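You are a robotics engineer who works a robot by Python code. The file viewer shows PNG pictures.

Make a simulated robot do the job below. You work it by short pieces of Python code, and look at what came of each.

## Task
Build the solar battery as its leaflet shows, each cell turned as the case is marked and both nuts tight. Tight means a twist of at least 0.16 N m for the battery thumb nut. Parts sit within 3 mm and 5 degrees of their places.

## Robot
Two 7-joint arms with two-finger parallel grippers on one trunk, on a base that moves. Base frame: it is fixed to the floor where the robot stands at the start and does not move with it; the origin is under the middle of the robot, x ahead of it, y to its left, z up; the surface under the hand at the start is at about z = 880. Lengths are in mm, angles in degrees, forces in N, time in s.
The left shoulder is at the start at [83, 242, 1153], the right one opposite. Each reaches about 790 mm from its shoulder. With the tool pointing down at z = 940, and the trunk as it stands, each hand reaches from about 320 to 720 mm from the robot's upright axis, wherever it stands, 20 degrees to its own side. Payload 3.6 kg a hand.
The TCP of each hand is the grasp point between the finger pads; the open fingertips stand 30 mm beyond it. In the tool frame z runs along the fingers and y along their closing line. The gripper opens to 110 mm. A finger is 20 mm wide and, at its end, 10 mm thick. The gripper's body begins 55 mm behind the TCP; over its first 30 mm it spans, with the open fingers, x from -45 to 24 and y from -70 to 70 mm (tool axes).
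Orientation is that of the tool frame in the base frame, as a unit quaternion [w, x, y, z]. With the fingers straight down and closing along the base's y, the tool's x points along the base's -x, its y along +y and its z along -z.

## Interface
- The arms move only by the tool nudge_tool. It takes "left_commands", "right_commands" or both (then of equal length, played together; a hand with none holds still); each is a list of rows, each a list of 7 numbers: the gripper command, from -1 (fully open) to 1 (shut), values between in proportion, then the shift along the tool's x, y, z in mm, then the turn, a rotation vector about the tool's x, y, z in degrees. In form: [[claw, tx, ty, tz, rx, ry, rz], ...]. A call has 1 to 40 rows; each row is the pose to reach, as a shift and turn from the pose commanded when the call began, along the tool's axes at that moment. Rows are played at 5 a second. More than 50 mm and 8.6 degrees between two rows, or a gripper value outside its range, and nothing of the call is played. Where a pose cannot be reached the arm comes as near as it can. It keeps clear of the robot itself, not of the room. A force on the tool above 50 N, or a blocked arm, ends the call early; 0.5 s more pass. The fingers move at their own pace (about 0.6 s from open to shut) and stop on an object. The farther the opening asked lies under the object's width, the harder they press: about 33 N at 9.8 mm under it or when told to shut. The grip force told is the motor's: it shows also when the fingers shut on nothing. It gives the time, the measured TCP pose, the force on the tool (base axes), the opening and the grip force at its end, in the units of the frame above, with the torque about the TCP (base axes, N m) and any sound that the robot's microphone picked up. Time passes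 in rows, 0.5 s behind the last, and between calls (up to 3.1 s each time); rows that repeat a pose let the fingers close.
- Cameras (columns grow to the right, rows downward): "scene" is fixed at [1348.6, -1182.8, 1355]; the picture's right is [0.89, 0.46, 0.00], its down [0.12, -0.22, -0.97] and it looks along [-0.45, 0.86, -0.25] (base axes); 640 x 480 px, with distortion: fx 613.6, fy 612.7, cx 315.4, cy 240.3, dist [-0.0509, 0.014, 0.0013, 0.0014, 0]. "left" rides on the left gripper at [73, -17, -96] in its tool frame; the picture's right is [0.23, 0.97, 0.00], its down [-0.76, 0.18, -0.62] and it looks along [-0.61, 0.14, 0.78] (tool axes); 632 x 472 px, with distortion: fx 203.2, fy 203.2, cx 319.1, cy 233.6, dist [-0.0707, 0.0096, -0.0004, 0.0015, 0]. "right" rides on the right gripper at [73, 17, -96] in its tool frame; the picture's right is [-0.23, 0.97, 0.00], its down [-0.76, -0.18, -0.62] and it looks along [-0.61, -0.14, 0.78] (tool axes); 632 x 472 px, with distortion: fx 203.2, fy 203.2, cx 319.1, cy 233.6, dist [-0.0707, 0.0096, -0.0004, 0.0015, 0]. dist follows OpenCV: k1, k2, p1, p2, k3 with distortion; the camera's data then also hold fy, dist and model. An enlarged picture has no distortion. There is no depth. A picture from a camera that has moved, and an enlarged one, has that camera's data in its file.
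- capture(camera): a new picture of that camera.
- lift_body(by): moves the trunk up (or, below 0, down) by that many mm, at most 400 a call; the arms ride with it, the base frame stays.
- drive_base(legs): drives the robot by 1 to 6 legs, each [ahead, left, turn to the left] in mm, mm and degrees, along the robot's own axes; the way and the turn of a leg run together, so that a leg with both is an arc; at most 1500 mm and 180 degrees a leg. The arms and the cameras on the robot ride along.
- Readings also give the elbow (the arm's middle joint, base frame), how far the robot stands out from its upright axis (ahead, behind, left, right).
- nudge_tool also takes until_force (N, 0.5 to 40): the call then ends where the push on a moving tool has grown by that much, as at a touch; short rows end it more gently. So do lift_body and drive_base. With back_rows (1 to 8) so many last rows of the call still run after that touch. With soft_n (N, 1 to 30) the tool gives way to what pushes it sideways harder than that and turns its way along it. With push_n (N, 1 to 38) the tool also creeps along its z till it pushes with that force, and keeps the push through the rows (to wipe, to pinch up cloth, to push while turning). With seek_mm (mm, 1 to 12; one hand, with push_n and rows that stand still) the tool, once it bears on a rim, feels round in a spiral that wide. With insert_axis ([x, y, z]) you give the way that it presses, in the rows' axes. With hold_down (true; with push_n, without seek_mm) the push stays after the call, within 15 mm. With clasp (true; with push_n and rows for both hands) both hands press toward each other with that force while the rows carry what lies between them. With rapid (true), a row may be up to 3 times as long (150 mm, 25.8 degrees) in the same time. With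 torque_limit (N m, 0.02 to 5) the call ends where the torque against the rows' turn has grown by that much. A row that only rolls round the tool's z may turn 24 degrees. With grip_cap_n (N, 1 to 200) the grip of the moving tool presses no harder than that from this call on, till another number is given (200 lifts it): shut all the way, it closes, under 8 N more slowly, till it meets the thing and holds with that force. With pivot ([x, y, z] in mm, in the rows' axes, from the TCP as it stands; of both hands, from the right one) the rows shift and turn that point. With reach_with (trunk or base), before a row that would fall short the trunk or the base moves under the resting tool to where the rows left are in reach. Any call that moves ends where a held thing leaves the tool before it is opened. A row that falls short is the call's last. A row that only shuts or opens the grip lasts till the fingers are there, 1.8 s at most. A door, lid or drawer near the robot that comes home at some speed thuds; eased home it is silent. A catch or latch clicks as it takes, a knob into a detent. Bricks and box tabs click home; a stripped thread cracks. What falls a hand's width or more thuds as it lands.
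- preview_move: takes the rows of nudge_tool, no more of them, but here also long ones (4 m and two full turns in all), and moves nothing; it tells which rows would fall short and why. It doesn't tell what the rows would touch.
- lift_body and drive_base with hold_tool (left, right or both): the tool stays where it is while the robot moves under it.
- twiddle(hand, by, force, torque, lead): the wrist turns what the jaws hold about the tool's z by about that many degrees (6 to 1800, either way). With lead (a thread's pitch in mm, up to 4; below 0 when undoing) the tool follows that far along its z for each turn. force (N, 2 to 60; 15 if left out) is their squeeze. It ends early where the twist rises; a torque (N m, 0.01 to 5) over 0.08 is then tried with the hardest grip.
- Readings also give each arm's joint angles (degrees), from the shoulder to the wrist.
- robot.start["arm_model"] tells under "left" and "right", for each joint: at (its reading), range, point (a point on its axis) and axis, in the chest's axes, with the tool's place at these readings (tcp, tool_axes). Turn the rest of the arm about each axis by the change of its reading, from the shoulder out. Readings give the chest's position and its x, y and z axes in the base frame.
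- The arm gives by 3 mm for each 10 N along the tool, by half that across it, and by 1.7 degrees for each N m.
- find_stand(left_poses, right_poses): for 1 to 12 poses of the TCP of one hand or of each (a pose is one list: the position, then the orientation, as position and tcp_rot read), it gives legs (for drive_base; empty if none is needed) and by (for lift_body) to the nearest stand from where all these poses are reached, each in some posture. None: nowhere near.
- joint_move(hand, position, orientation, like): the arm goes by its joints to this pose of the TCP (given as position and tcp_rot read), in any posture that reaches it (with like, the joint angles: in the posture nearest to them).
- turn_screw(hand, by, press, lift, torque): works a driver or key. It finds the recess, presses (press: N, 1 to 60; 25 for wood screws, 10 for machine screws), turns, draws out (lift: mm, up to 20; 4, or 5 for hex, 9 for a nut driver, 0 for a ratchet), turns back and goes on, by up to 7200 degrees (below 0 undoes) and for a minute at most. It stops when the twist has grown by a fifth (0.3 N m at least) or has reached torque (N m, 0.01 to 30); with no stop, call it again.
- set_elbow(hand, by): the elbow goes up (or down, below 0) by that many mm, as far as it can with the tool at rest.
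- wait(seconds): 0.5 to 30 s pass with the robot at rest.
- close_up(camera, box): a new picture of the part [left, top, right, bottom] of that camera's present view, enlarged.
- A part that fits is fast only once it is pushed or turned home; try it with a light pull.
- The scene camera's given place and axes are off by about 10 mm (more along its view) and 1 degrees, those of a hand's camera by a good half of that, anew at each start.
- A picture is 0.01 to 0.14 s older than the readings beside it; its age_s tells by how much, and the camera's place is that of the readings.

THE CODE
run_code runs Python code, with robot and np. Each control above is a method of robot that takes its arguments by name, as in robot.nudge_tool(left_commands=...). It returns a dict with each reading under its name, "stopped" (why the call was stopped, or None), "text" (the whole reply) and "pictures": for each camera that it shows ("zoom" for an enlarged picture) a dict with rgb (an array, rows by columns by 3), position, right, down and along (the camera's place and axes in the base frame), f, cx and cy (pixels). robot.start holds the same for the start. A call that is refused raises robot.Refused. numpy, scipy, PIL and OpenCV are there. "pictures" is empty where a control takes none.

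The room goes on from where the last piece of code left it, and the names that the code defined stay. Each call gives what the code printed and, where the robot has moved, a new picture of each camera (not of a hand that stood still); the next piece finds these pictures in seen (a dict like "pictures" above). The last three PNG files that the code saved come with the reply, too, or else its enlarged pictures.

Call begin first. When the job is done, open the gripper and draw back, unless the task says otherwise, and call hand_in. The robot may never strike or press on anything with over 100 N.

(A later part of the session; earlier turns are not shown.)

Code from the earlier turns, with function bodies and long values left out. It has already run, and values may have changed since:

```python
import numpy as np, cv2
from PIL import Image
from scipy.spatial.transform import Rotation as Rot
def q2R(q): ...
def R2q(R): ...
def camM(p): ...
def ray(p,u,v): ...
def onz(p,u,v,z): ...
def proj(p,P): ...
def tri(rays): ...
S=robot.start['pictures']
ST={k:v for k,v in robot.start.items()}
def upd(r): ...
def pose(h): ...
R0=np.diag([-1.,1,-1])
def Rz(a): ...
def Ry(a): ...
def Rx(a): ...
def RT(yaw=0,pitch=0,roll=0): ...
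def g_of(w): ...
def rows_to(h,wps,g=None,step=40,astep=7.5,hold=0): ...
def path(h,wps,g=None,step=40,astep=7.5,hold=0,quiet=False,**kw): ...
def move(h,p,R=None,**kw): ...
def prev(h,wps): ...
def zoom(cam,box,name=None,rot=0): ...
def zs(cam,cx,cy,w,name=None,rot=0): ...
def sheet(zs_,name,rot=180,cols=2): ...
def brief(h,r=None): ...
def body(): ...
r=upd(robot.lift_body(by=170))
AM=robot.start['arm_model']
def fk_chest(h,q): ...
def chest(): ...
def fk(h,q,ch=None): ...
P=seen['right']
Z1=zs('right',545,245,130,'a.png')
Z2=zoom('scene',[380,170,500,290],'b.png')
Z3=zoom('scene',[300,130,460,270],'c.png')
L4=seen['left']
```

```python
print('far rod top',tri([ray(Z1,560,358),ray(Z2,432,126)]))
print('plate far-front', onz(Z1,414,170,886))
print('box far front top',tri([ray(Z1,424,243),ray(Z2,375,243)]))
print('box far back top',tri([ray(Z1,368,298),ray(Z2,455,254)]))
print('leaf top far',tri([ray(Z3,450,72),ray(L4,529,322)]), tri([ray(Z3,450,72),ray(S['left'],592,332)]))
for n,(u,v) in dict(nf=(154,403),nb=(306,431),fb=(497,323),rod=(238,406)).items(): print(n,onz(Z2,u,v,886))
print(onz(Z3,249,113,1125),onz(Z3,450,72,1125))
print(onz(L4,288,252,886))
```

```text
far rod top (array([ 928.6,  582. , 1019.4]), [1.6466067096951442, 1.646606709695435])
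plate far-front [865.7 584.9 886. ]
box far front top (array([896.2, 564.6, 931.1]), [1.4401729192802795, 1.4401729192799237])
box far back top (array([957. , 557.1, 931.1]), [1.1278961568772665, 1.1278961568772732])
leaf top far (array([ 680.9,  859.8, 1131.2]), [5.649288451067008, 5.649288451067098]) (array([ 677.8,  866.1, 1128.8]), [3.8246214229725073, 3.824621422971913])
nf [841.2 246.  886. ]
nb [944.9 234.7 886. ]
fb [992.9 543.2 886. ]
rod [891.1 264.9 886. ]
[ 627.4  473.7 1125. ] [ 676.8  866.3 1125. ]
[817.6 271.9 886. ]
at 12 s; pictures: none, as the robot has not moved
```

```python
def ortho(p,z,x0,x1,y0,y1,res=2.0,grid=100):
    xs=np.arange(x1,x0,-res); ys=np.arange(y1,y0,-res)
    X,Y=np.meshgrid(xs,ys,indexing='ij')
    P=np.stack([X.ravel(),Y.ravel(),np.full(X.size,z)],1)
    c=(P-np.array(p['position']))@camM(p)
    x=c[:,0]/c[:,2];y=c[:,1]/c[:,2]
    if p.get('dist') is not None:
        k1,k2,p1,p2,k3=p['dist'];r2=x*x+y*y;f=1+k1*r2+k2*r2*r2+k3*r2**3
        x,y=x*f+2*p1*x*y+p2*(r2+2*x*x),y*f+p1*(r2+2*y*y)+2*p2*x*y
    u=(x*p['f']+p['cx']);v=(y*p.get('fy',p['f'])+p['cy']); u[c[:,2]<=0]=-10
    im=cv2.remap(p['rgb'],u.reshape(X.shape).astype('f4'),v.reshape(X.shape).astype('f4'),cv2.INTER_CUBIC)
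    if grid:
        ov=im.copy()
        for gx in np.arange(np.ceil(x0/grid)*grid,x1,grid):
            i=int(round((x1-gx)/res)); cv2.line(ov,(0,i),(im.shape[1],i),(0,255,255),1); cv2.putText(im,str(int(gx)),(2,i-2),0,0.4,(255,255,0),1);cv2.putText(ov,str(int(gx)),(2,i-2),0,0.4,(255,255,0),1)
        for gy in np.arange(np.ceil(y0/grid)*grid,y1,grid):
            j=int(round((y1-gy)/res)); cv2.line(ov,(j,0),(j,im.shape[0]),(0,255,255),1); cv2.putText(im,str(int(gy)),(j+2,12),0,0.4,(255,255,0),1);cv2.putText(ov,str(int(gy)),(j+2,12),0,0.4,(255,255,0),1)
        im=cv2.addWeighted(im,0.7,ov,0.3,0)
    return im
r=move('right',[377,-163,1285],RT(0,-25))
R5=robot.capture(camera='right')['pictures']['right']
Image.fromarray(ortho(R5,100,-400,700,-600,900,1.6)).save('a.png')
```

```text
right t 13.3 pos [ 376.8 -163.1 1285.8] ypr [ -0.2 -25.2  -0.3] F [0.2, 0.5, -0.5] T [0.01, -0.05, -0.01] w 109.9 gf 0.1 | stopped: None
at 13 s; pictures: scene, right, a.png
```

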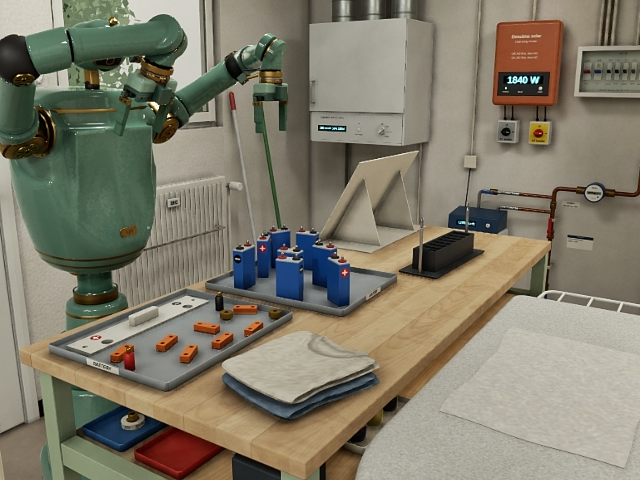

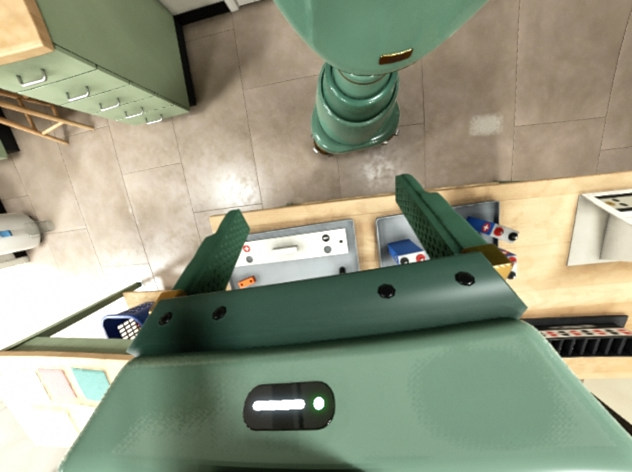

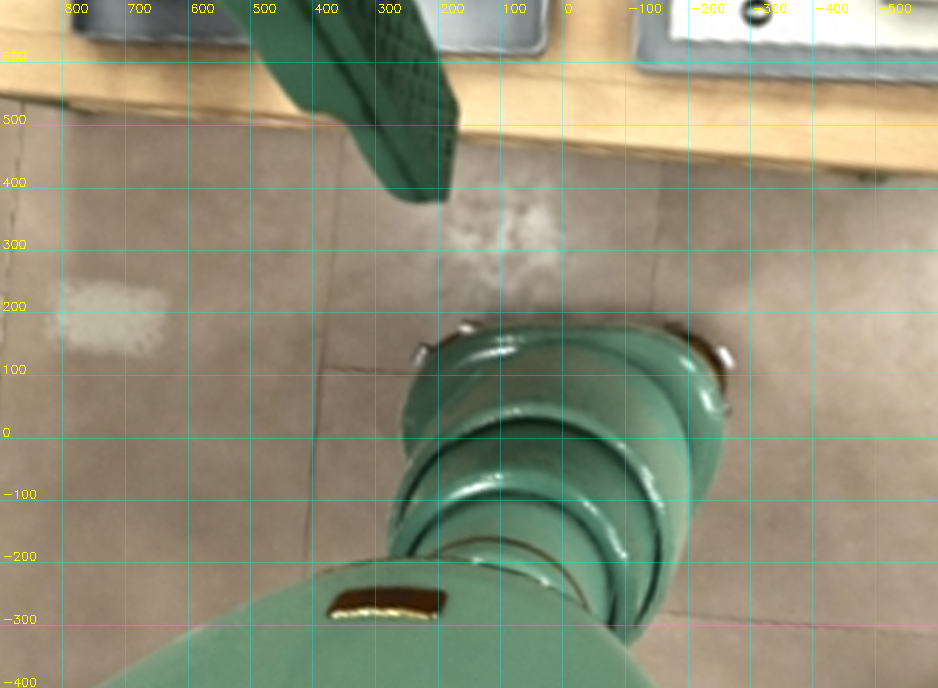

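```python
import time
from scipy.optimize import least_squares
print([onz(R5,u,v,0) for u,v in [(185,22),(230,10),(192,108),(40,235),(600,5)]])
print([onz(L4,u,v,0) for u,v in [(555,168),(630,112)]])
def chest_at(x,y,hd,z):
    cx=np.interp(z,[1085,1155,1255,1400],[90,65,35,10]); pt=np.interp(z,[1085,1155,1255,1400],[14.6,10.2,5.4,1.5])
    return np.array([x,y,0])+Rz(hd)@np.array([cx,0,z]), Rz(hd)@Ry(pt)
def rodr(a,t):
    K=np.array([[0,-a[2],a[1]],[a[2],0,-a[0]],[-a[1],a[0],0]]);return np.eye(3)+np.sin(t)*K+(1-np.cos(t))*K@K
_A={h:(np.array(AM[h]['axis'])/np.linalg.norm(AM[h]['axis'],axis=1)[:,None],np.array(AM[h]['point']),np.array(AM[h]['at']),np.array(AM[h]['tcp']),np.array(AM[h]['tool_axes']).T,np.array(AM[h]['range'])) for h in AM}
def fk_chest(h,q):
    A,Pn,at,tcp,TA,_=_A[h]; R=np.eye(3);t=np.zeros(3);pts=np.zeros((7,3));axs=np.zeros((7,3))
    for i in range(7):
        pts[i]=R@Pn[i]+t;axs[i]=R@A[i]
        Ri=rodr(A[i],np.radians(q[i]-at[i])); t=t+R@(Pn[i]-Ri@Pn[i]); R=R@Ri
    return R@tcp+t,R@TA,pts,axs
def ik(h,p,R,q0,ch,it=60,margin=3):
    rg=_A[h][5]; q=np.array(q0,float)
    for k in range(it):
        pp,RR,pts,axs=fk(h,q,ch)
        e=np.r_[p-pp,200*Rot.from_matrix(R@RR.T).as_rotvec()]
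        if np.linalg.norm(e)<0.3: break
        J=np.vstack([np.cross(axs,pp-pts).T,200*axs.T])
        ee=e*min(1,80/np.linalg.norm(e))
        for _ in range(2):
            dq=np.degrees(J.T@np.linalg.solve(J@J.T+100*np.eye(6),ee))
            bad=((q+dq<rg[:,0]+margin)&(dq<0))|((q+dq>rg[:,1]-margin)&(dq>0))
            if not bad.any(): break
            J[:,bad]*=0.05
        q=np.clip(q+dq,rg[:,0]+margin,rg[:,1]-margin)
    return q,np.linalg.norm(e),pts
def iks(h,p,R,ch,n=12,seed=0):
    rg=_A[h][5];rs=np.random.RandomState(seed);out=[]
    for k in range(n):
        q,e,pts=ik(h,np.array(p,float),R,rs.uniform(rg[:,0],rg[:,1]),ch)
        if e<1: out.append((q,pts))
    return out
for h,st in [('right',(165,400,65,1230)),('right',(170,400,80,1230)),('left',(165,400,-70,1230)),('left',(165,400,-85,1230))]:
    ch=chest_at(*st); print(h,st,'shoulder',fk(h,np.zeros(7),ch)[2][1])
    for p in ([885,300,980],[928,582,1010],[925,555,1110]):
        for yaw in(81,-99):
            s=iks(h,p,RT(yaw),ch); print(p,yaw,len(s),[ (q.round(0),pts[3].round(0)) for q,pts in s[:2]])
```

```text
[array([-888.7, -935.3,    0. ]), array([-850.7, -616.2,    0. ]), array([ -367.6, -1045.1,     0. ]), array([  183.9, -3064.3,     0. ]), array([-310. , 1422.9,    0. ])]
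[array([ 433.5, 2042.3,    0. ]), array([  25.4, 2191.7,    0. ])]
right (165, 400, 65, 1230) shoulder [ 410.1  353.8 1228. ]
[885, 300, 980] 81 10 [(array([ 52.,  32.,  78.,  85.,  64., 161.,  -8.]), array([ 658.,  439., 1056.])), (array([ 139.,  118., -118.,   85., -152.,  123.,   92.]), array([ 636.,  158., 1134.]))]
[885, 300, 980] -99 10 [(array([ -42.,   62.,   63.,   85., -151.,  122.,  -88.]), array([ 636.,  156., 1137.])), (array([  95.,  112., -100.,   85., -116.,   94.,  -71.]), array([ 646.,  147., 1226.]))]
[928, 582, 1010] 81 6 [(array([ 113.,   63., -129.,   51.,  -96.,   91.,  120.]), array([ 720.,  388., 1257.])), (array([ 59.,  48.,  -4.,  51., 157., 142.,  81.]), array([ 698.,  424., 1125.]))]
[928, 582, 1010] -99 10 [(array([  76.,   64.,  -58.,   51., -144.,  116.,  -70.]), array([ 719.,  382., 1186.])), (array([ 115.,   62., -132.,   51.,  -93.,   90.,  -60.]), array([ 720.,  390., 1261.]))]
[925, 555, 1110] 81 6 [(array([ 100.,   70.,  -78.,   56., -143.,  129.,  103.]), array([ 723.,  356., 1241.])), (array([ 72.,  60., -24.,  56., 160., 161.,  72.]), array([ 719.,  388., 1184.]))]
[925, 555, 1110] -99 9 [(array([ -54.,  112.,   59.,   56., -116.,  113.,  -68.]), array([ 719.,  352., 1282.])), (array([ 130.,   67., -129.,   56., -111.,  110.,  -67.]), array([ 717.,  354., 1291.]))]
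right (170, 400, 80, 1230) shoulder [ 418.7  418.8 1228. ]
[885, 300, 980] 81 8 [(array([ 37.,  46., 101.,  84.,  65., 161., -15.]), array([ 677.,  467., 1057.])), (array([ 125.,  137.,  -96.,   84., -157.,  127.,   80.]), array([ 617.,  200., 1124.]))]
[885, 300, 980] -99 7 [(array([ -52.,   43.,   84.,   84., -161.,  129., -102.]), array([ 617.,  203., 1118.])), (array([ -11.,  122.,  -93.,   84.,   17.,   50., -129.]), array([ 701.,  411., 1364.]))]
[928, 582, 1010] 81 6 [(array([118.,  36., 115.,  66.,  34.,  78.,  67.]), array([ 658.,  606., 1303.])), (array([ 117.,   94., -114.,   66., -123.,  104.,  118.]), array([ 729.,  373., 1219.]))]
[928, 582, 1010] -99 9 [(array([ -49.,   85.,   54.,   66., -125.,  106.,  -62.]), array([ 728.,  373., 1213.])), (array([  95.,   94.,  -94.,   66., -119.,  102.,  -61.]), array([ 729.,  373., 1226.]))]
[925, 555, 1110] 81 5 [(array([116.,  31.,  91.,  68.,  38., 104.,  48.]), array([ 643.,  621., 1310.])), (array([  75.,   98.,  -59.,   68., -135.,  125.,  106.]), array([ 724.,  352., 1249.]))]
[925, 555, 1110] -99 9 [(array([  64.,   99.,  -51.,   68., -130.,  122.,  -72.]), array([ 723.,  352., 1258.])), (array([  52.,  101.,  -44.,   68., -123.,  117.,  -69.]), array([ 722.,  351., 1272.]))]
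left (165, 400, -70, 1230) shoulder [ 413.2  424.7 1228. ]
[885, 300, 980] 81 11 [(array([ -50.,   85.,   50.,   82., -122.,   99.,  -71.]), array([ 709.,  526., 1209.])), (array([ 122.,   95., -123.,   82., -121.,   98.,  -71.]), array([ 709.,  526., 1213.]))]
[885, 300, 980] -99 8 [(array([140.,  40., 139.,  82.,   0.,  48.,  75.]), array([ 676.,  329., 1369.])), (array([ 136.,   96., -135.,   82., -124.,  100.,  108.]), array([ 709.,  527., 1205.]))]
[928, 582, 1010] 81 8 [(array([ -51.,   60.,   82.,   64., -158.,  126., -130.]), array([ 645.,  623., 1156.])), (array([  12.,  117.,  -85.,   64.,  -29.,   63., -126.]), array([ 683.,  531., 1346.]))]
[928, 582, 1010] -99 9 [(array([ 92.,  56.,  95.,  64.,  58., 106.,  -3.]), array([ 723.,  378., 1212.])), (array([  91.,  117.,  -95.,   64., -113.,   98.,   67.]), array([ 646.,  635., 1237.]))]
[925, 555, 1110] 81 8 [(array([  87.,  117.,  -74.,   67., -131.,  122., -120.]), array([ 649.,  630., 1256.])), (array([  35.,  125.,  -73.,   67.,  -69.,   86., -114.]), array([ 645.,  581., 1369.]))]
[925, 555, 1110] -99 9 [(array([ 88.,  54.,  74.,  67.,  50., 140., -21.]), array([ 721.,  369., 1213.])), (array([  67.,  120.,  -72.,   67., -108.,  107.,   66.]), array([ 644.,  624., 1300.]))]
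left (165, 400, -85, 1230) shoulder [ 411.2  359.6 1228. ]
[885, 300, 980] 81 8 [(array([ -43.,   56.,   70.,   85., -158.,  128.,  -97.]), array([ 674.,  492., 1121.])), (array([ 46., 117., -82.,  85., -78.,  65., -71.]), array([ 694.,  456., 1321.]))]
[885, 300, 980] -99 9 [(array([ 49.,  36.,  83.,  85.,  64., 161., -13.]), array([ 632.,  218., 1056.])), (array([ 122.,  121., -108.,   85., -141.,  114.,   94.]), array([ 680.,  505., 1160.]))]
[928, 582, 1010] 81 8 [(array([  77.,  130., -111.,   53.,  -80.,   84., -124.]), array([ 651.,  554., 1280.])), (array([167., 119., -49.,  53., 101., 150., 168.]), array([ 688.,  446., 1111.]))]
[928, 582, 1010] -99 7 [(array([ 77.,  82., 111.,  53.,  58., 106.,  -3.]), array([ 724.,  377., 1214.])), (array([  86.,  132., -104.,   53.,  -98.,   92.,   56.]), array([ 644.,  567., 1256.]))]
[925, 555, 1110] 81 9 [(array([  83.,  134.,  -82.,   57., -119.,  114., -128.]), array([ 637.,  571., 1278.])), (array([123.,  77.,  59.,  57.,  47., 120., 169.]), array([ 722.,  352., 1262.]))]
[925, 555, 1110] -99 7 [(array([129.,  76.,  57.,  57.,  45., 118.,  -9.]), array([ 722.,  351., 1269.])), (array([  75.,  135.,  -88.,   57., -103.,  106.,   55.]), array([ 636.,  565., 1304.]))]
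at 13 s; pictures: none, as the robot has not moved
```

```python
r=move('right',[377,-163,1285],RT(0,0))
def base(): return np.array(ST['robot x, y, heading'],float)
def drive(legs,**kw):
    r=upd(robot.drive_base(legs=[[float(v) for v in l] for l in legs],**kw)); print('base',base(),'stopped',r['stopped']); 
    for l in r['text'].split('\n'):
        if any(w in l for w in('bump','short','sound','heard')): print('  >',l)
    return r
def goto(x,y,hd=None,**kw):
    b=base(); d=Rz(-b[2])@np.array([x-b[0],y-b[1],0]); legs=[]
    if np.linalg.norm(d)>2: legs.append([d[0],d[1],0])
    if hd is not None and abs(hd-b[2])>0.7: legs.append([0,0,hd-b[2]])
    if legs: return drive(legs,**kw)
r=goto(100,370,70); print(r['text'])
```

```text
right t 14.7 pos [ 377.  -163.4 1285.3] ypr [ 0.   0.3 -0.2] F [0.5, 0.5, -0.4] T [0.01, -0.01, 0.02] w 109.9 gf 0.0 | stopped: None
base [102.1 362.5  70. ] stopped None
time_s: 20.0
left_position: [-25.5, 867.2, 1263.9]
left_tcp_rot: [0.001, -0.57, 0.822, -0.003]
left_wrist_force: [0.0, -0.3, -1.0]
left_ft_torque: [0.03, -0.03, 0.01]
left_gripper_width: 110.1
left_finger_force: 0.1
left_joint angles: [148.4, 49.2, -124.7, 100.4, 160.9, -114.3, 79.0]
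left_elbow: [-266.7, 707.2, 1421.3]
right_position: [382.1, 664.3, 1285.3]
right_tcp_rot: [0.002, -0.576, 0.817, 0.001]
right_wrist_force: [0.2, 0.5, -0.3]
right_ft_torque: [0.04, -0.01, -0.02]
right_gripper_width: 109.9
right_finger_force: 0.1
right_joint angles: [132.4, 39.9, -93.3, 108.3, -100.3, 124.8, -153.2]
right_elbow: [585.7, 465.2, 1410.1]
trunk travel left (down, up): [-369.0, 394.0]
robot x, y, heading: [102.1, 362.5, 70.0]
stands out: [482.0, 310.0, 540.0, 481.0]
chest position: [110.6, 395.5, 1255.9]
chest axes: [[0.3386, 0.9363, -0.0932], [-0.9404, 0.34, -0.0005], [0.0313, 0.0878, 0.9956]]
at 20 s; pictures: scene, right, left
```

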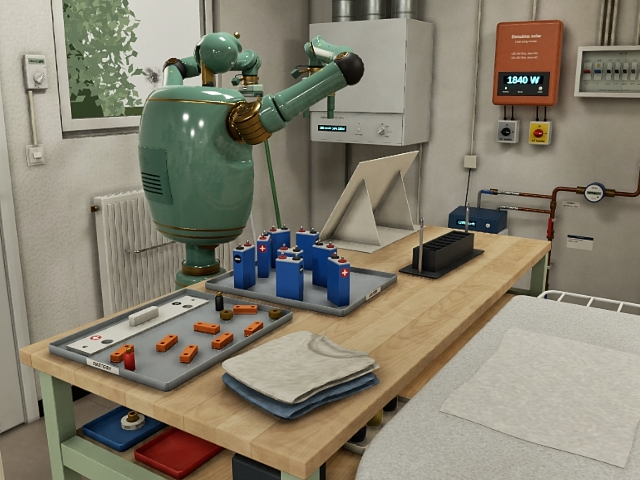

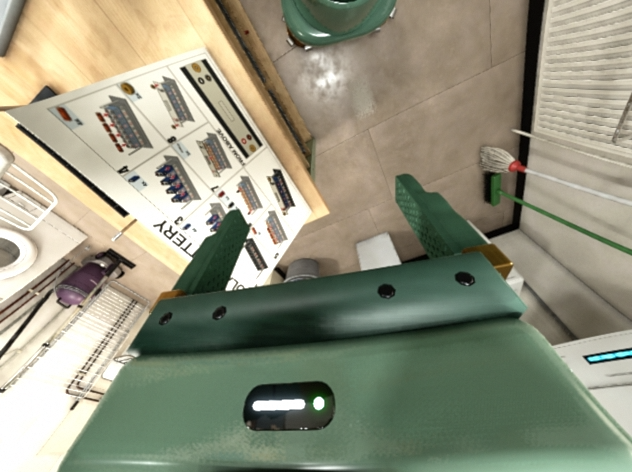

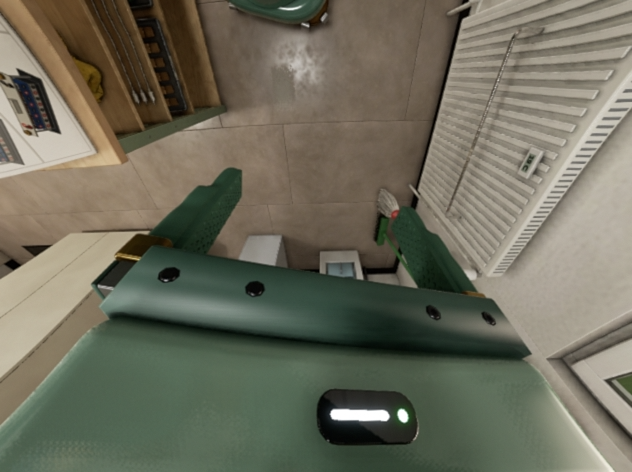

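```python
L6=seen['left'];R6=seen['right']
a=ortho(R6,100,-100,700,100,1100,1.6);b=ortho(L6,100,-100,700,100,1100,1.6)
Image.fromarray(np.hstack([a,b])).save('a.png')
ZA=zoom('right',[215,0,425,190],'b.png'); ZB=zoom('left',[110,0,330,165],'c.png')
```

```text
at 20 s; pictures: a.png, b.png, c.png
```

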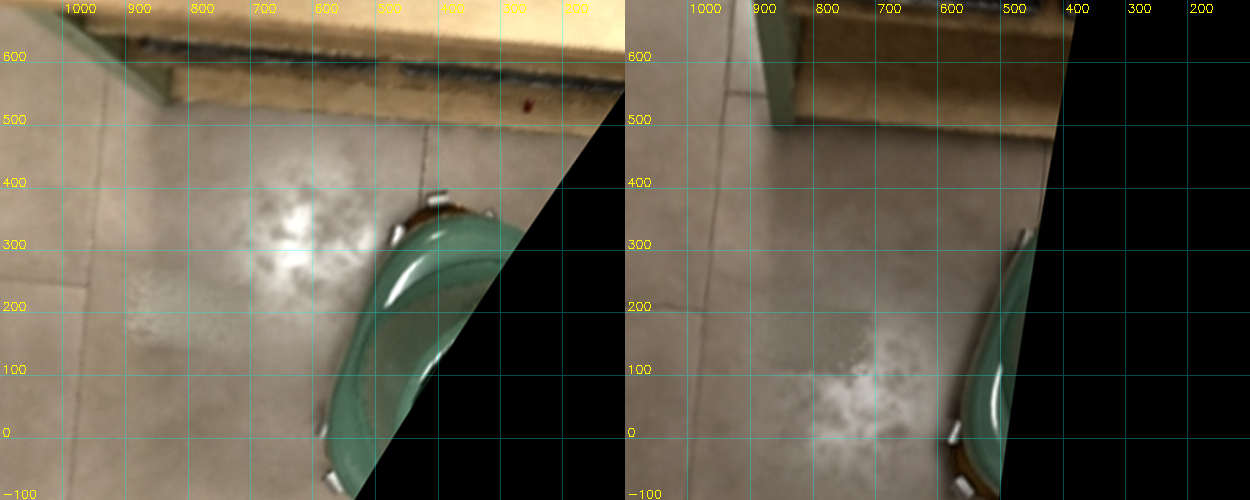

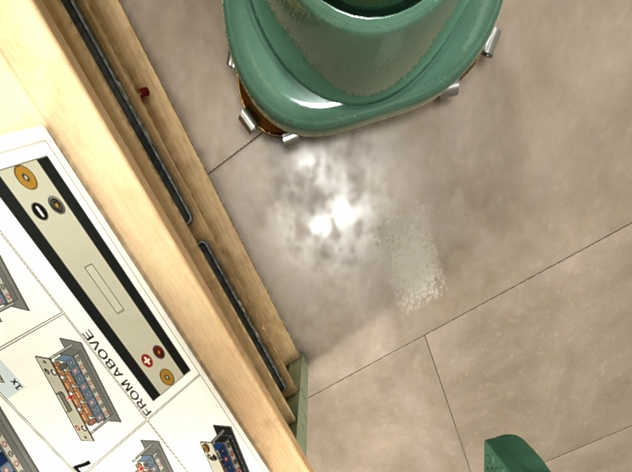

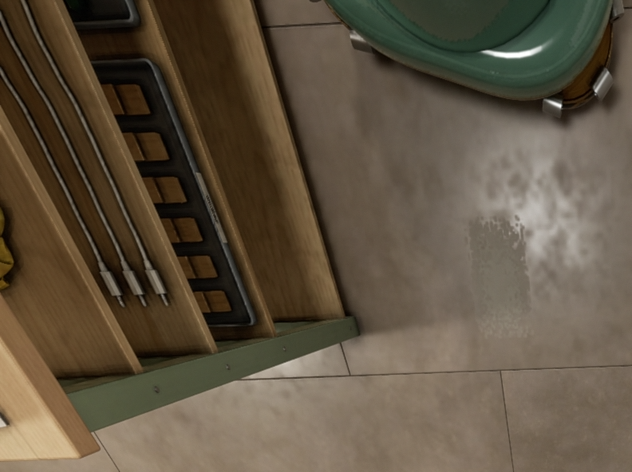

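```python
r=goto(160,370); body()
p,R=pose('right')
wps=[([600,450,1270],RT(0)),([760,400,1230],RT(-60)),([860,400,1170],RT(-99))]
prev('right',wps)
```

```text
base [157.5 369.2  70. ] stopped None
{'robot x, y, heading': [157.5, 369.2, 70.0], 'stands out': [481.0, 285.0, 541.0, 481.0], 'chest position': [168.1, 403.0, 1254.8], 'chest axes': [[0.3393, 0.9361, -0.0928], [-0.9402, 0.3407, -0.0007], [0.031, 0.0875, 0.9957]], 'trunk travel left (down, up)': [-369.0, 394.0]}
right hand would fall short: row 9, 10, 11, 12, 13, 14, 15, 16, 17, 18, 19, 20, 21, 22, 23, 24 (row 9: joint 1, 6 at its end (1 is at the shoulder); short by 8.0 mm and 2.0 degrees; another posture of the arm reaches the last pose; with reach_with the robot looks for a place from which the rows are in reach)
at 22 s; pictures: scene, right, left
```

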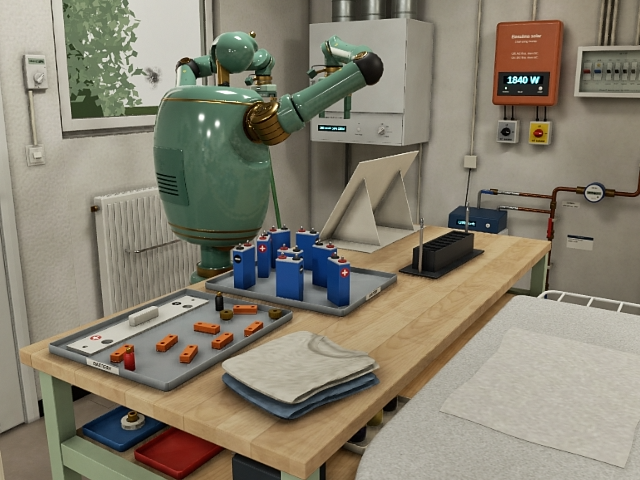

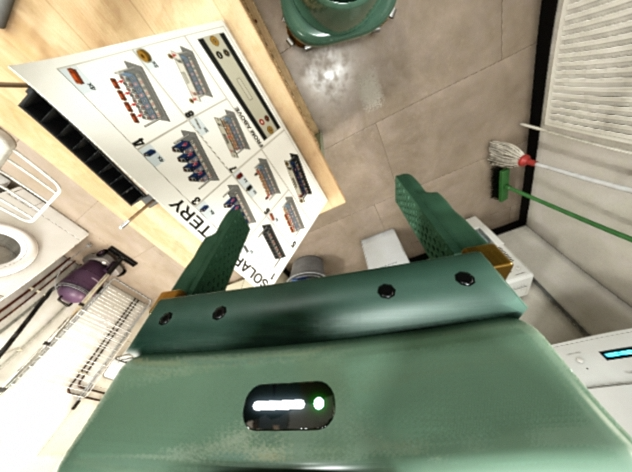

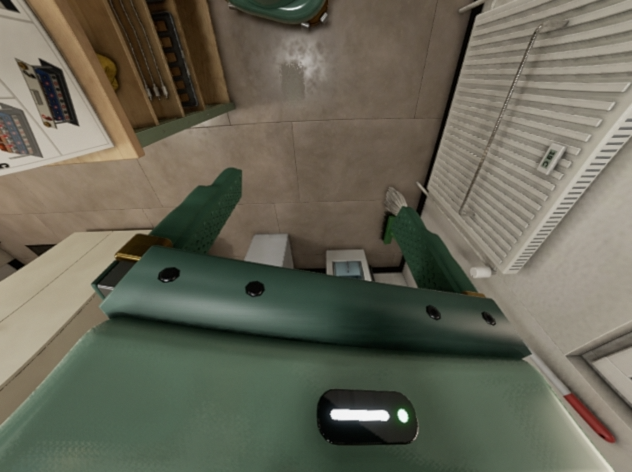

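```python
wps=[([650,660,1270],RT(20)),([820,510,1250],RT(-45)),([880,400,1170],RT(-99))]
r=prev('right',wps)
if 'every row' in r['text']:
    r=path('right',wps); print(ST['right_joint angles'],ST['right_elbow'])
```

```text
right hand would fall short: row 19, 20, 21, 22, 23, 24 (row 19: joint 1, 5, 6 at its end (1 is at the shoulder); short by 15.0 mm and 5.0 degrees; another posture of the arm reaches the last pose; with reach_with the robot looks for a place from which the rows are in reach)
at 22 s; pictures: scene
```

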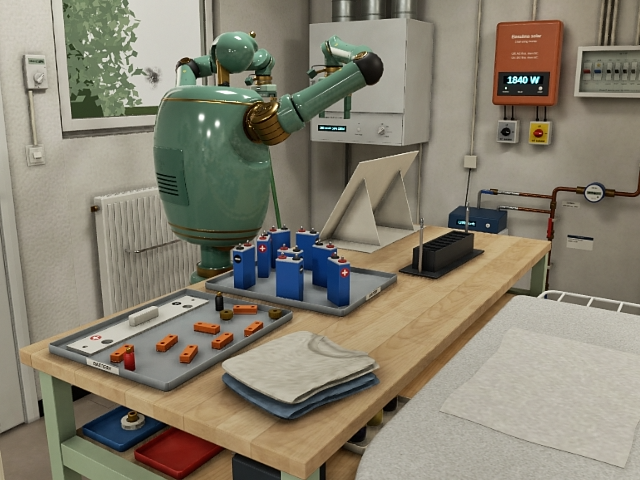

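```python
ch=chest()
def marg(h,q): rg=_A[h][5]; return float(np.min(np.minimum(q-rg[:,0],rg[:,1]-q)))
sol=iks('right',[860,400,1250],RT(-99),ch,n=40)
sol.sort(key=lambda s:-marg('right',s[0]))
for q,pts in sol[:14]: print(q,pts[3],marg('right',q))
```

```text
[ 122.3   18.8   77.    79.7  -73.1 -120.9  107.4] [ 607.7  532.4 1389. ] 41.807821501154265
[ 124.4   18.4   78.9   79.6  -77.2 -118.   106.7] [ 604.5  529.4 1397.7] 41.381416649743706
[ 125.7   18.1   80.1   79.7  -79.7 -116.1  106.3] [ 602.6  527.2 1403.2] 41.13999504323145
[ 119.1   19.6   74.1   79.7  -66.7 -125.8  109. ] [ 612.7  535.9 1375.5] 38.231761657818566
[ 116.4   20.3   71.6   79.7  -60.9 -130.2  110.8] [ 617.   538.1 1364. ] 33.8431550932537
[  38.1  113.4  -24.1   79.6 -119.5  130.5  -77.8] [ 662.2  203.1 1363.1] 33.46038111206792
[  35.   116.2  -25.2   79.7 -112.7  125.3  -75.6] [ 656.6  203.9 1376.7] 30.794761923999175
[ 141.7   17.5   94.9   79.7   12.6   97.9 -132.2] [ 584.5  486.3 1461.1] 28.253752194471446
[ 27.5 123.5 -29.2  79.7 -96.4 113.3 -72.6] [ 641.2  212.6 1411.7] 23.506501446609647
[ 126.1   18.1   80.5   79.6   22.7  115.6 -150.7] [ 602.   526.5 1404.8] 21.34307350824801
[ 121.9   18.9   76.6   79.7   24.1  121.4 -155.9] [ 608.1  532.8 1387.7] 16.122949745897643
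[ 118.4   19.8   73.4   79.7   24.7  127.  -160.7] [ 613.8  536.6 1372.4] 11.342923831108152
[ 160.    21.6  111.6   79.7 -138.4  -85.5  119.5] [ 577.4  412.9 1502.2] 9.995219578574932
[ 105.4   24.7   61.6   79.7  -29.9 -154.3  126.6] [ 637.3  536.3 1315. ] 9.712841911591255
at 22 s; pictures: none, as the robot has not moved
```

```python
q0=np.array(ST['right_joint angles']); q1,e,pts=ik('right',np.array([860,400,1250.]),RT(-99),[50,105,-35,80,-125,135,-78],ch); print(q1,e)
for t in np.linspace(0,1,7):
    p,R,pts,_=fk('right',q0+(q1-q0)*t,ch); print(p,pts[3],pts[5])
def jmove(h,p,R,like=None):
    kw={} if like is None else {'like':[float(x) for x in like]}
    r=upd(robot.joint_move(hand=h,position=[float(x) for x in p],orientation=R2q(R),**kw)); brief(h,r); print(ST[h+'_joint angles'],ST[h+'_elbow']); return r
r=jmove('right',[860,400,1250],RT(-99),q1)
```

```text
[  43.4  109.   -22.9   79.7 -131.2  139.5  -82.6] 0.08476145945842475
[ 438.2  669.6 1284.8] [ 639.5  472.7 1407.8] [ 437.5  668.9 1474.8]
[ 502.4  683.1 1268.1] [ 682.2  449.2 1339.7] [ 543.9  676.7 1453.3]
[ 587.1  673.  1236.9] [ 707.2  402.1 1285. ] [ 653.3  655.6 1414.1]
[ 677.8  630.1 1202. ] [ 715.3  340.6 1255. ] [ 749.   601.5 1375.8]
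[ 759.8  557.3 1182.4] [ 709.3  277.7 1256. ] [ 818.3  524.8 1360.2]
[ 822.2  471.5 1196.2] [ 693.1  227.9 1287.4] [ 855.3  448.3 1381.8]
[ 860.   399.9 1250. ] [ 670.7  204.1 1341.8] [ 859.9  400.  1440. ]
right t 24.5 pos [ 860.   400.6 1249.8] ypr [-99.1  -0.2  -0.3] F [0.6, 0.0, -0.2] T [0.01, 0.01, 0.0] w 109.9 gf 0.0 | stopped: None
[41.7, 110.5, -23.4, 79.7, -126.7, 136.0, -80.4] [668.1, 202.0, 1349.7]
at 25 s; pictures: scene, right
```

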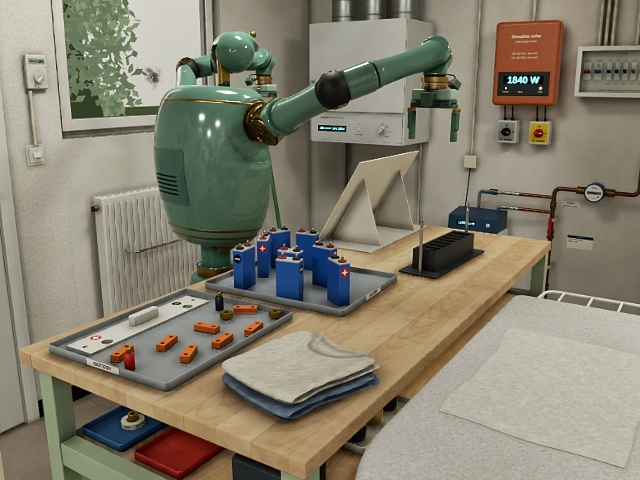

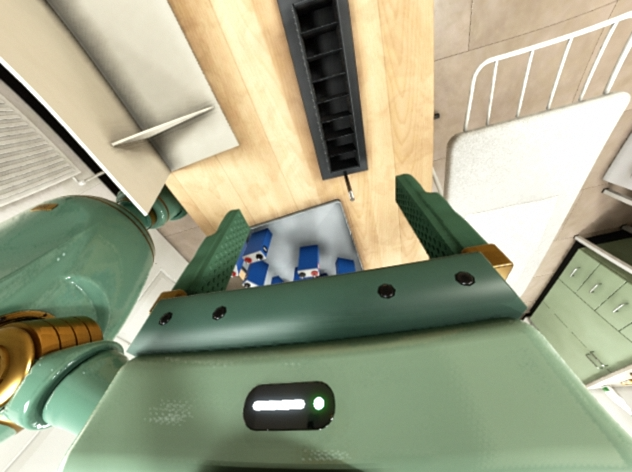

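```python
def hires(cam='right',box=(100,0,540,250),sc=3.0):
    w=632/sc;h=472/sc
    nx=int(np.ceil((box[2]-box[0]-w)/(w*0.88)))+1; ny=int(np.ceil((box[3]-box[1]-h)/(h*0.88)))+1
    tiles=[]
    for y in np.linspace(box[1],max(box[1],box[3]-h),max(ny,1)):
        for x in np.linspace(box[0],max(box[0],box[2]-w),max(nx,1)):
            tiles.append(zoom(cam,[x,y,x+w,y+h]))
    f=203.2*sc
    xs=[(np.array([0,631])-t['cx'])/t['f']*f for t in tiles]; ys=[(np.array([0,471])-t['cy'])/t['f']*f for t in tiles]
    x0,x1,y0,y1=np.min(xs),np.max(xs),np.min(ys),np.max(ys)
    W,H=int(x1-x0)+1,int(y1-y0)+1; acc=np.zeros((H,W,3),'f4');ws=np.zeros((H,W),'f4')
    wt=np.minimum.outer(np.minimum(np.arange(472),np.arange(472)[::-1]),np.minimum(np.arange(632),np.arange(632)[::-1])).clip(0,25).astype('f4')
    for t in tiles:
        s=f/t['f'];M=np.array([[s,0,-t['cx']*s-x0],[0,s,-t['cy']*s-y0]])
        ww=cv2.warpAffine(wt,M,(W,H)); acc+=cv2.warpAffine(t['rgb'].astype('f4'),M,(W,H),flags=cv2.INTER_CUBIC,borderMode=cv2.BORDER_REPLICATE)*ww[...,None]; ws+=ww
    out=dict(tiles[0]); out.update(rgb=(acc/np.maximum(ws,1e-6)[...,None]).clip(0,255).astype('u1'),f=f,cx=-x0,cy=-y0); out.pop('fy',None)
    out['tcp']=pose(cam); out['axdiff']=max(np.abs(np.array(t['along'])-tiles[0]['along']).max() for t in tiles)
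    return out
def settle(s=0.5): return upd(robot.wait(seconds=s))
VIEWS=[]
r=move('right',[880,380,1130],RT(-99)); settle()
t0=time.time(); v=hires(); print(time.time()-t0,v['rgb'].shape,v['axdiff']); VIEWS.append(v); Image.fromarray(v['rgb']).save('a.png'); print(ST['right_joint angles'],ST['right_elbow'])
```

```text
right t 25.9 pos [ 879.2  378.7 1128.8] ypr [-98.9   0.2   0.1] F [0.6, 0.0, -0.2] T [0.0, 0.02, 0.0] w 109.9 gf 0.0 | stopped: None
10.16461706161499 (860, 1548, 3) 0.0
[63.0, 109.0, -58.9, 84.7, -116.4, 111.2, -68.4] [668.5, 182.5, 1310.1]
at 26 s; pictures: scene, right, a.png
```

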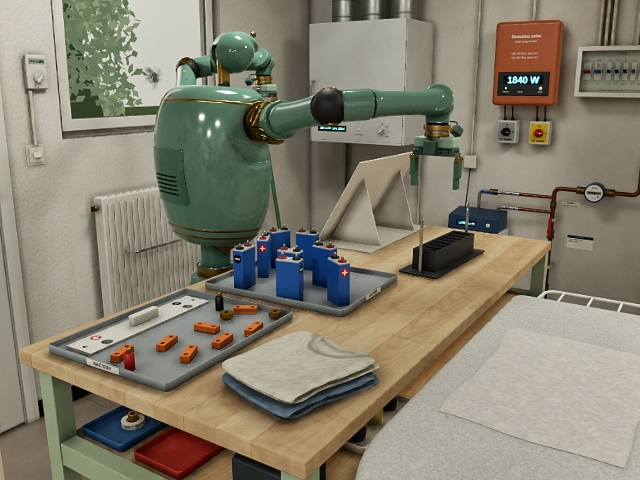

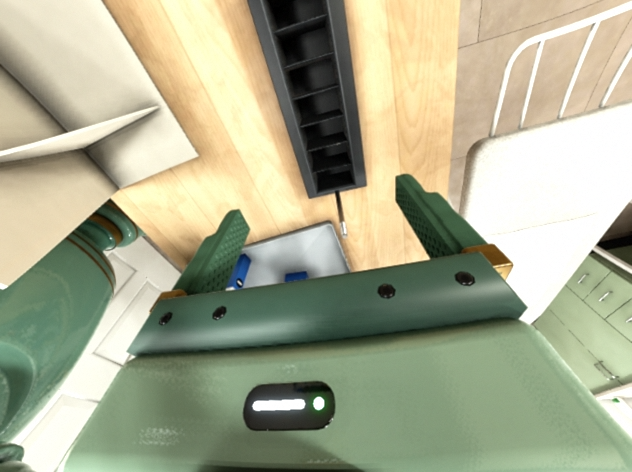

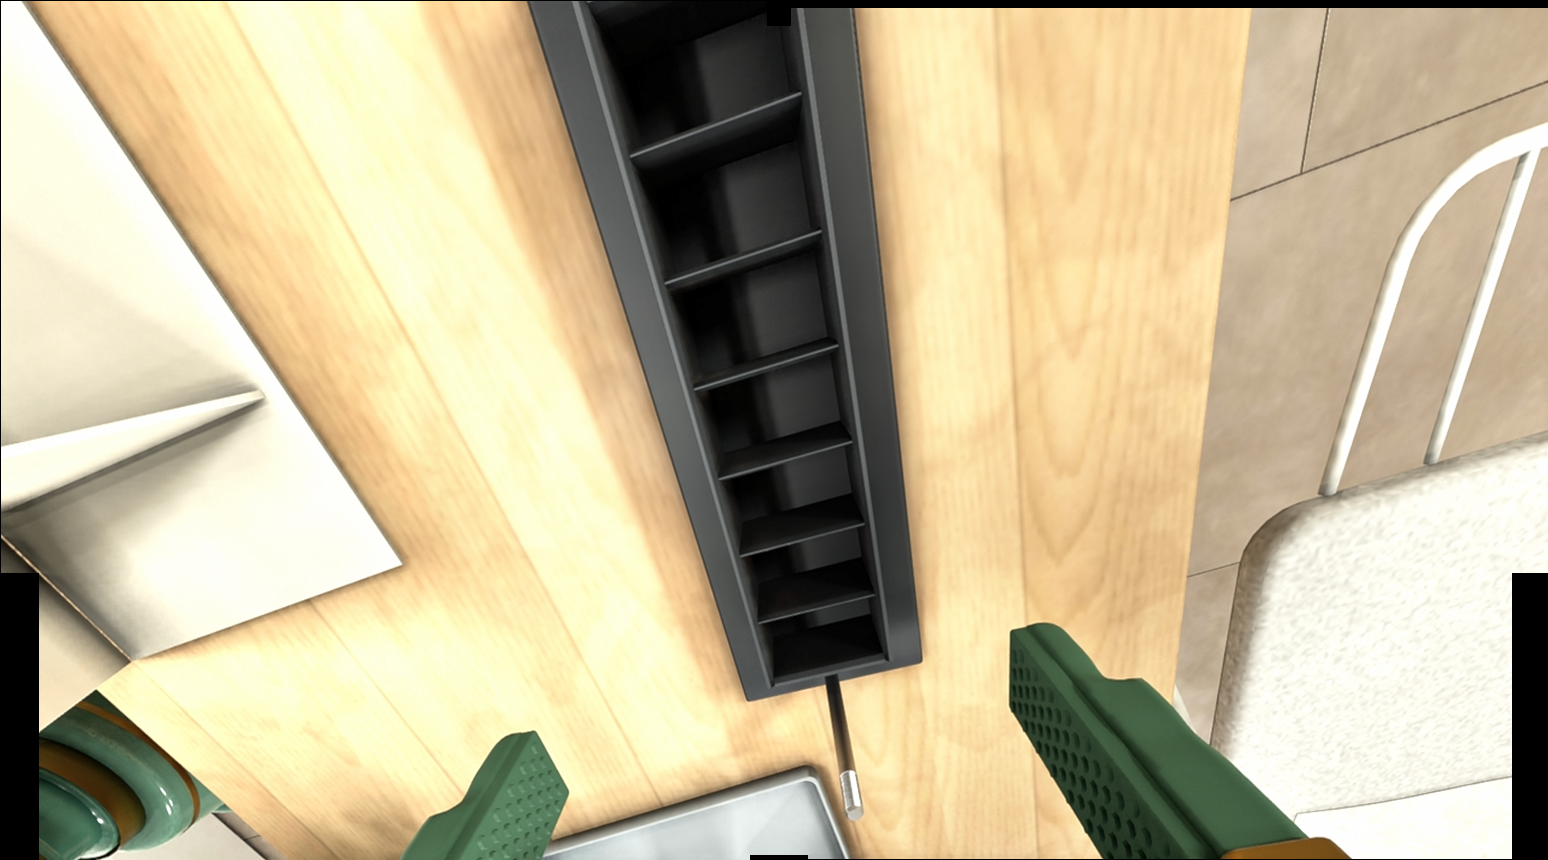

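```python
for p,R in [([910,520,1130],RT(-99)),([900,420,1130],RT(-35)),([860,330,1150],RT(-130,12)),([860,420,1130],RT(-190)),([890,440,1120],RT(-279)),([870,320,1140],RT(-279,15))]:
    r=move('right',p,R); settle(); v=hires(box=(130,0,510,230),sc=2.6); VIEWS.append(v); print(ST['right_joint angles'],ST['right_elbow'])
ims=[ortho(v,880,700,1100,150,700,1.2,0) for v in VIEWS]
ims.append(ims[0]*0)
Image.fromarray(np.vstack([np.hstack(ims[:4]),np.hstack(ims[4:])])).save('a.png')
```

```text
right t 27.8 pos [ 908.7  518.3 1131.9] ypr [-99.1   0.2  -0.1] F [-0.4, 0.6, 0.3] T [0.0, 0.02, 0.0] w 109.9 gf 0.0 | stopped: None
[75.5, 77.7, -48.2, 63.2, -157.2, 138.2, -81.9] [714.9, 320.6, 1244.3]
right t 30.6 pos [ 900.9  420.9 1130.7] ypr [-35.2   0.1   0.4] F [-0.5, 0.1, 0.8] T [0.01, -0.01, 0.0] w 109.9 gf 0.0 | stopped: None
[66.0, 98.1, -53.3, 75.8, -129.6, 121.1, -137.1] [692.9, 222.0, 1277.4]
right t 34.2 pos [ 861.1  328.6 1149.6] ypr [-129.8   12.2    0.1] F [0.2, 0.5, 0.1] T [0.0, 0.0, 0.0] w 109.9 gf 0.1 | stopped: None
[69.2, 108.8, -60.3, 81.8, -136.4, 138.2, -57.7] [663.5, 176.5, 1299.9]
right t 36.9 pos [ 861.2  421.1 1131.8] ypr [169.7   0.   -0.3] F [0.6, -0.4, -0.5] T [0.02, -0.01, 0.02] w 109.9 gf 0.0 | stopped: None
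[88.9, 102.0, -72.4, 88.3, -133.2, 126.1, 22.4] [681.6, 199.1, 1264.5]
right t 40.3 pos [ 890.9  440.8 1117.7] ypr [80.9 -0.1  0.1] F [0.0, 0.4, -0.6] T [-0.02, 0.01, 0.01] w 109.9 gf 0.2 | stopped: None
[90.1, 95.7, -74.4, 78.8, -135.3, 124.9, 108.3] [695.1, 229.9, 1258.4]
right t 42.0 pos [ 868.1  319.2 1140.2] ypr [80.6 14.9 -0.2] F [-0.3, -0.8, 0.0] T [0.04, -0.01, 0.0] w 109.9 gf 0.0 | stopped: None
[97.4, 120.0, -76.8, 89.1, -119.4, 114.5, 101.9] [624.9, 120.2, 1252.0]
at 42 s; pictures: scene, right, a.png
```

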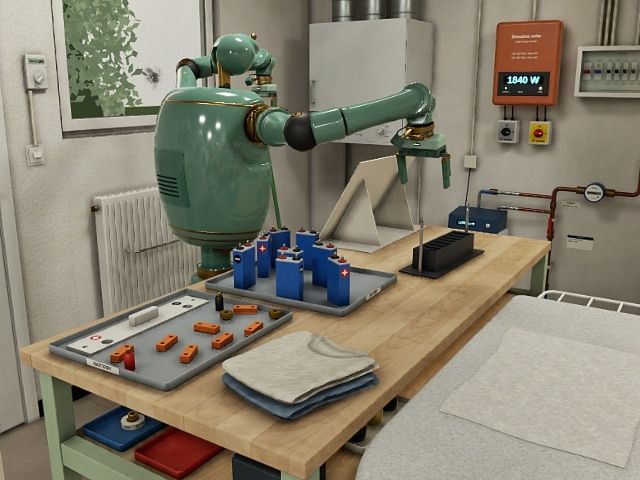

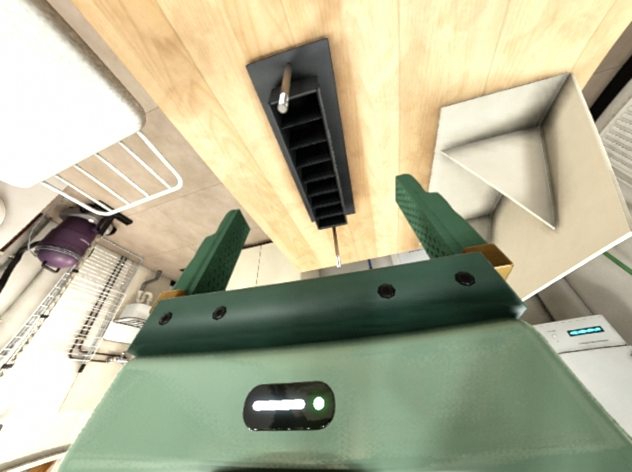

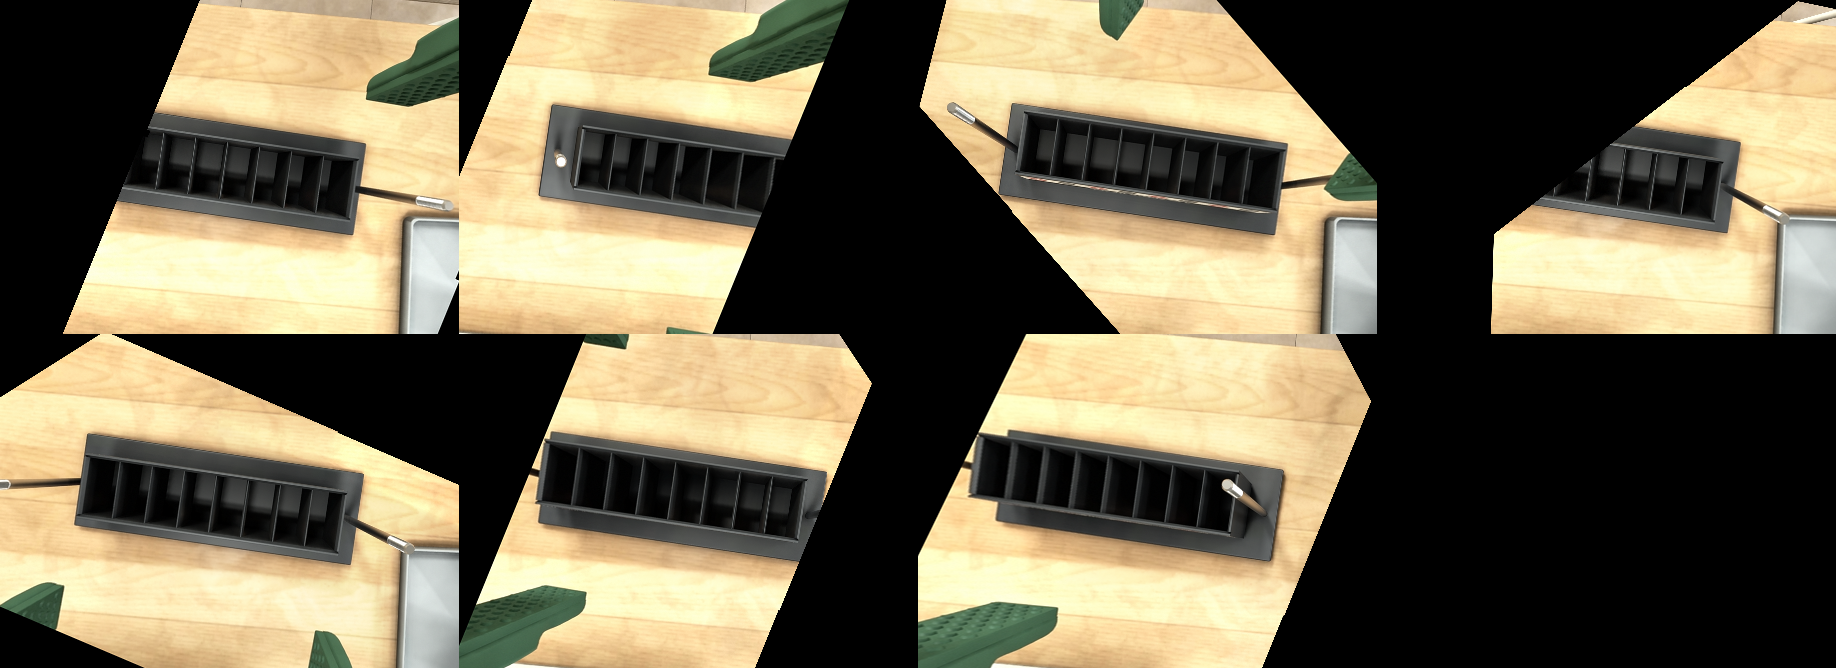

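```python
CAL=np.zeros(6)
def cal(p,c=None):
    c=CAL if c is None else c
    M=camM(p); U,_,Vt=np.linalg.svd(M); M=U@Vt
    M2=M@Rot.from_rotvec(np.radians(c[3:6])).as_matrix(); q=dict(p)
    q.update(position=np.array(p['position'])+M@c[:3],right=M2[:,0],down=M2[:,1],along=M2[:,2]); return q
def woodmatch(views,c,z0,X0=700,X1=1100,Y0=150,Y1=700,res=0.5,P=40,Sr=22):
    os_=[];ms=[]
    for v in views:
        im=ortho(cal(v,c),z0,X0,X1,Y0,Y1,res,0).astype('f4')
        m=((im[...,0]>170)&(im[...,0]-im[...,2]>25)&(im[...,0]>=im[...,1]-2)).astype('u1'); m=cv2.erode(m,np.ones((15,15),'u1'))
        g=im[...,2]; g=cv2.GaussianBlur(g,(0,0),1.2)-cv2.GaussianBlur(g,(0,0),5)
        os_.append(g);ms.append(m)
    out=[]
    for a in range(len(views)):
        for b in range(a+1,len(views)):
            for i in range(P+Sr,os_[a].shape[0]-P-Sr,50):
                for j in range(P+Sr,os_[a].shape[1]-P-Sr,50):
                    if not(ms[a][i-P:i+P,j-P:j+P].all() and ms[b][i-P-8:i+P+8,j-P-8:j+P+8].all()): continue
                    cc=cv2.matchTemplate(os_[b][i-P-Sr:i+P+Sr,j-P-Sr:j+P+Sr],os_[a][i-P:i+P,j-P:j+P],cv2.TM_CCOEFF_NORMED)
                    k,l=np.unravel_index(cc.argmax(),cc.shape)
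                    if cc[k,l]<0.6 or min(k,l)<2 or max(k,l)>2*Sr-2: continue
                    w=cc[k-1:k+2,l-1:l+2]; gk=(w[2,1]-w[0,1])/2; gl=(w[1,2]-w[1,0])/2
                    H=np.array([[w[2,1]+w[0,1]-2*w[1,1],(w[2,2]+w[0,0]-w[0,2]-w[2,0])/4],[0,w[1,2]+w[1,0]-2*w[1,1]]]);H[1,0]=H[0,1]
                    ev=np.linalg.eigvalsh(-H)
                    if ev[0]<0.004: continue
                    d=-np.linalg.solve(H,[gk,gl])
                    Pa=[X1-(i-.5)*res,Y1-(j-.5)*res,z0];Pb=[X1-(i-.5+k-Sr+d[0])*res,Y1-(j-.5+l-Sr+d[1])*res,z0]
                    out.append((a,b,*proj(cal(views[a],c),Pa)[0],*proj(cal(views[b],c),Pb)[0]))
    return np.array(out)
def onz_v(p,uv,z):
    d=np.c_[(uv[:,0]-p['cx'])/p['f'],(uv[:,1]-p['cy'])/p['f'],np.ones(len(uv))]@camM(p).T
    return p['position']+d*((z-p['position'][2])/d[:,2])[:,None]
def ba_res(x,M,views):
    cs=[cal(v,x[:6]) for v in views]; A=np.zeros((len(M),3));B=A.copy()
    for k,p in enumerate(cs):
        s=M[:,0]==k; A[s]=onz_v(p,M[s,2:4],x[6]); s=M[:,1]==k; B[s]=onz_v(p,M[s,4:6],x[6])
    return (A-B)[:,:2].ravel()
x=np.r_[np.zeros(6),880.]
for it in range(3):
    M=woodmatch(VIEWS,x[:6],x[6]); 
    s=least_squares(ba_res,x,args=(M,VIEWS),loss='soft_l1',f_scale=0.3); x=s.x
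    rr=ba_res(x,M,VIEWS); print(len(M),np.round(x,2).tolist(),'med',np.median(np.abs(rr)),'90%',np.percentile(np.abs(rr),90))
print(np.round(np.sqrt(np.diag(np.linalg.inv(s.jac.T@s.jac)))*0.3,3).tolist())
rr=rr.reshape(-1,2)
for a in range(7):
    print(a,[ (b,int(((M[:,0]==a)&(M[:,1]==b)).sum()),np.round(np.median(rr[(M[:,0]==a)&(M[:,1]==b)],0),2).tolist()) for b in range(a+1,7) if ((M[:,0]==a)&(M[:,1]==b)).any()])
```

```text
644 [-1.37, 0.59, -0.01, -0.03, 0.98, -0.12, 880.16] med 0.42695974273783577 90% 1.1397547710482285
684 [-1.41, 0.55, -0.07, -0.04, 0.98, -0.11, 880.19] med 0.41735411917366605 90% 1.1291154090312148
684 [-1.41, 0.55, -0.06, -0.04, 0.98, -0.11, 880.19] med 0.41773723356553205 90% 1.1291483365610928
[0.127, 0.12, 0.112, 0.018, 0.017, 0.016, 0.115]
0 [(1, 13, [-1.33, 0.11]), (2, 39, [0.39, -0.35]), (3, 32, [-0.58, -0.44]), (4, 26, [-0.39, -0.11]), (5, 44, [0.38, -0.4]), (6, 50, [-0.68, -0.07])]
1 [(2, 20, [0.69, -0.83]), (3, 10, [0.87, 0.49]), (4, 29, [0.95, -0.1]), (5, 26, [1.05, -0.2]), (6, 31, [0.13, -0.35])]
2 [(3, 28, [-0.88, 0.1]), (4, 32, [-0.63, 0.25]), (5, 39, [-0.29, -0.03]), (6, 51, [-1.44, 0.41])]
3 [(4, 28, [0.12, -0.15]), (5, 23, [0.37, -0.56]), (6, 34, [-0.91, 0.15])]
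4 [(5, 30, [0.19, -0.28]), (6, 37, [-1.02, 0.23])]
5 [(6, 62, [-1.08, -0.09])]
6 []
at 42 s; pictures: none, as the robot has not moved
```

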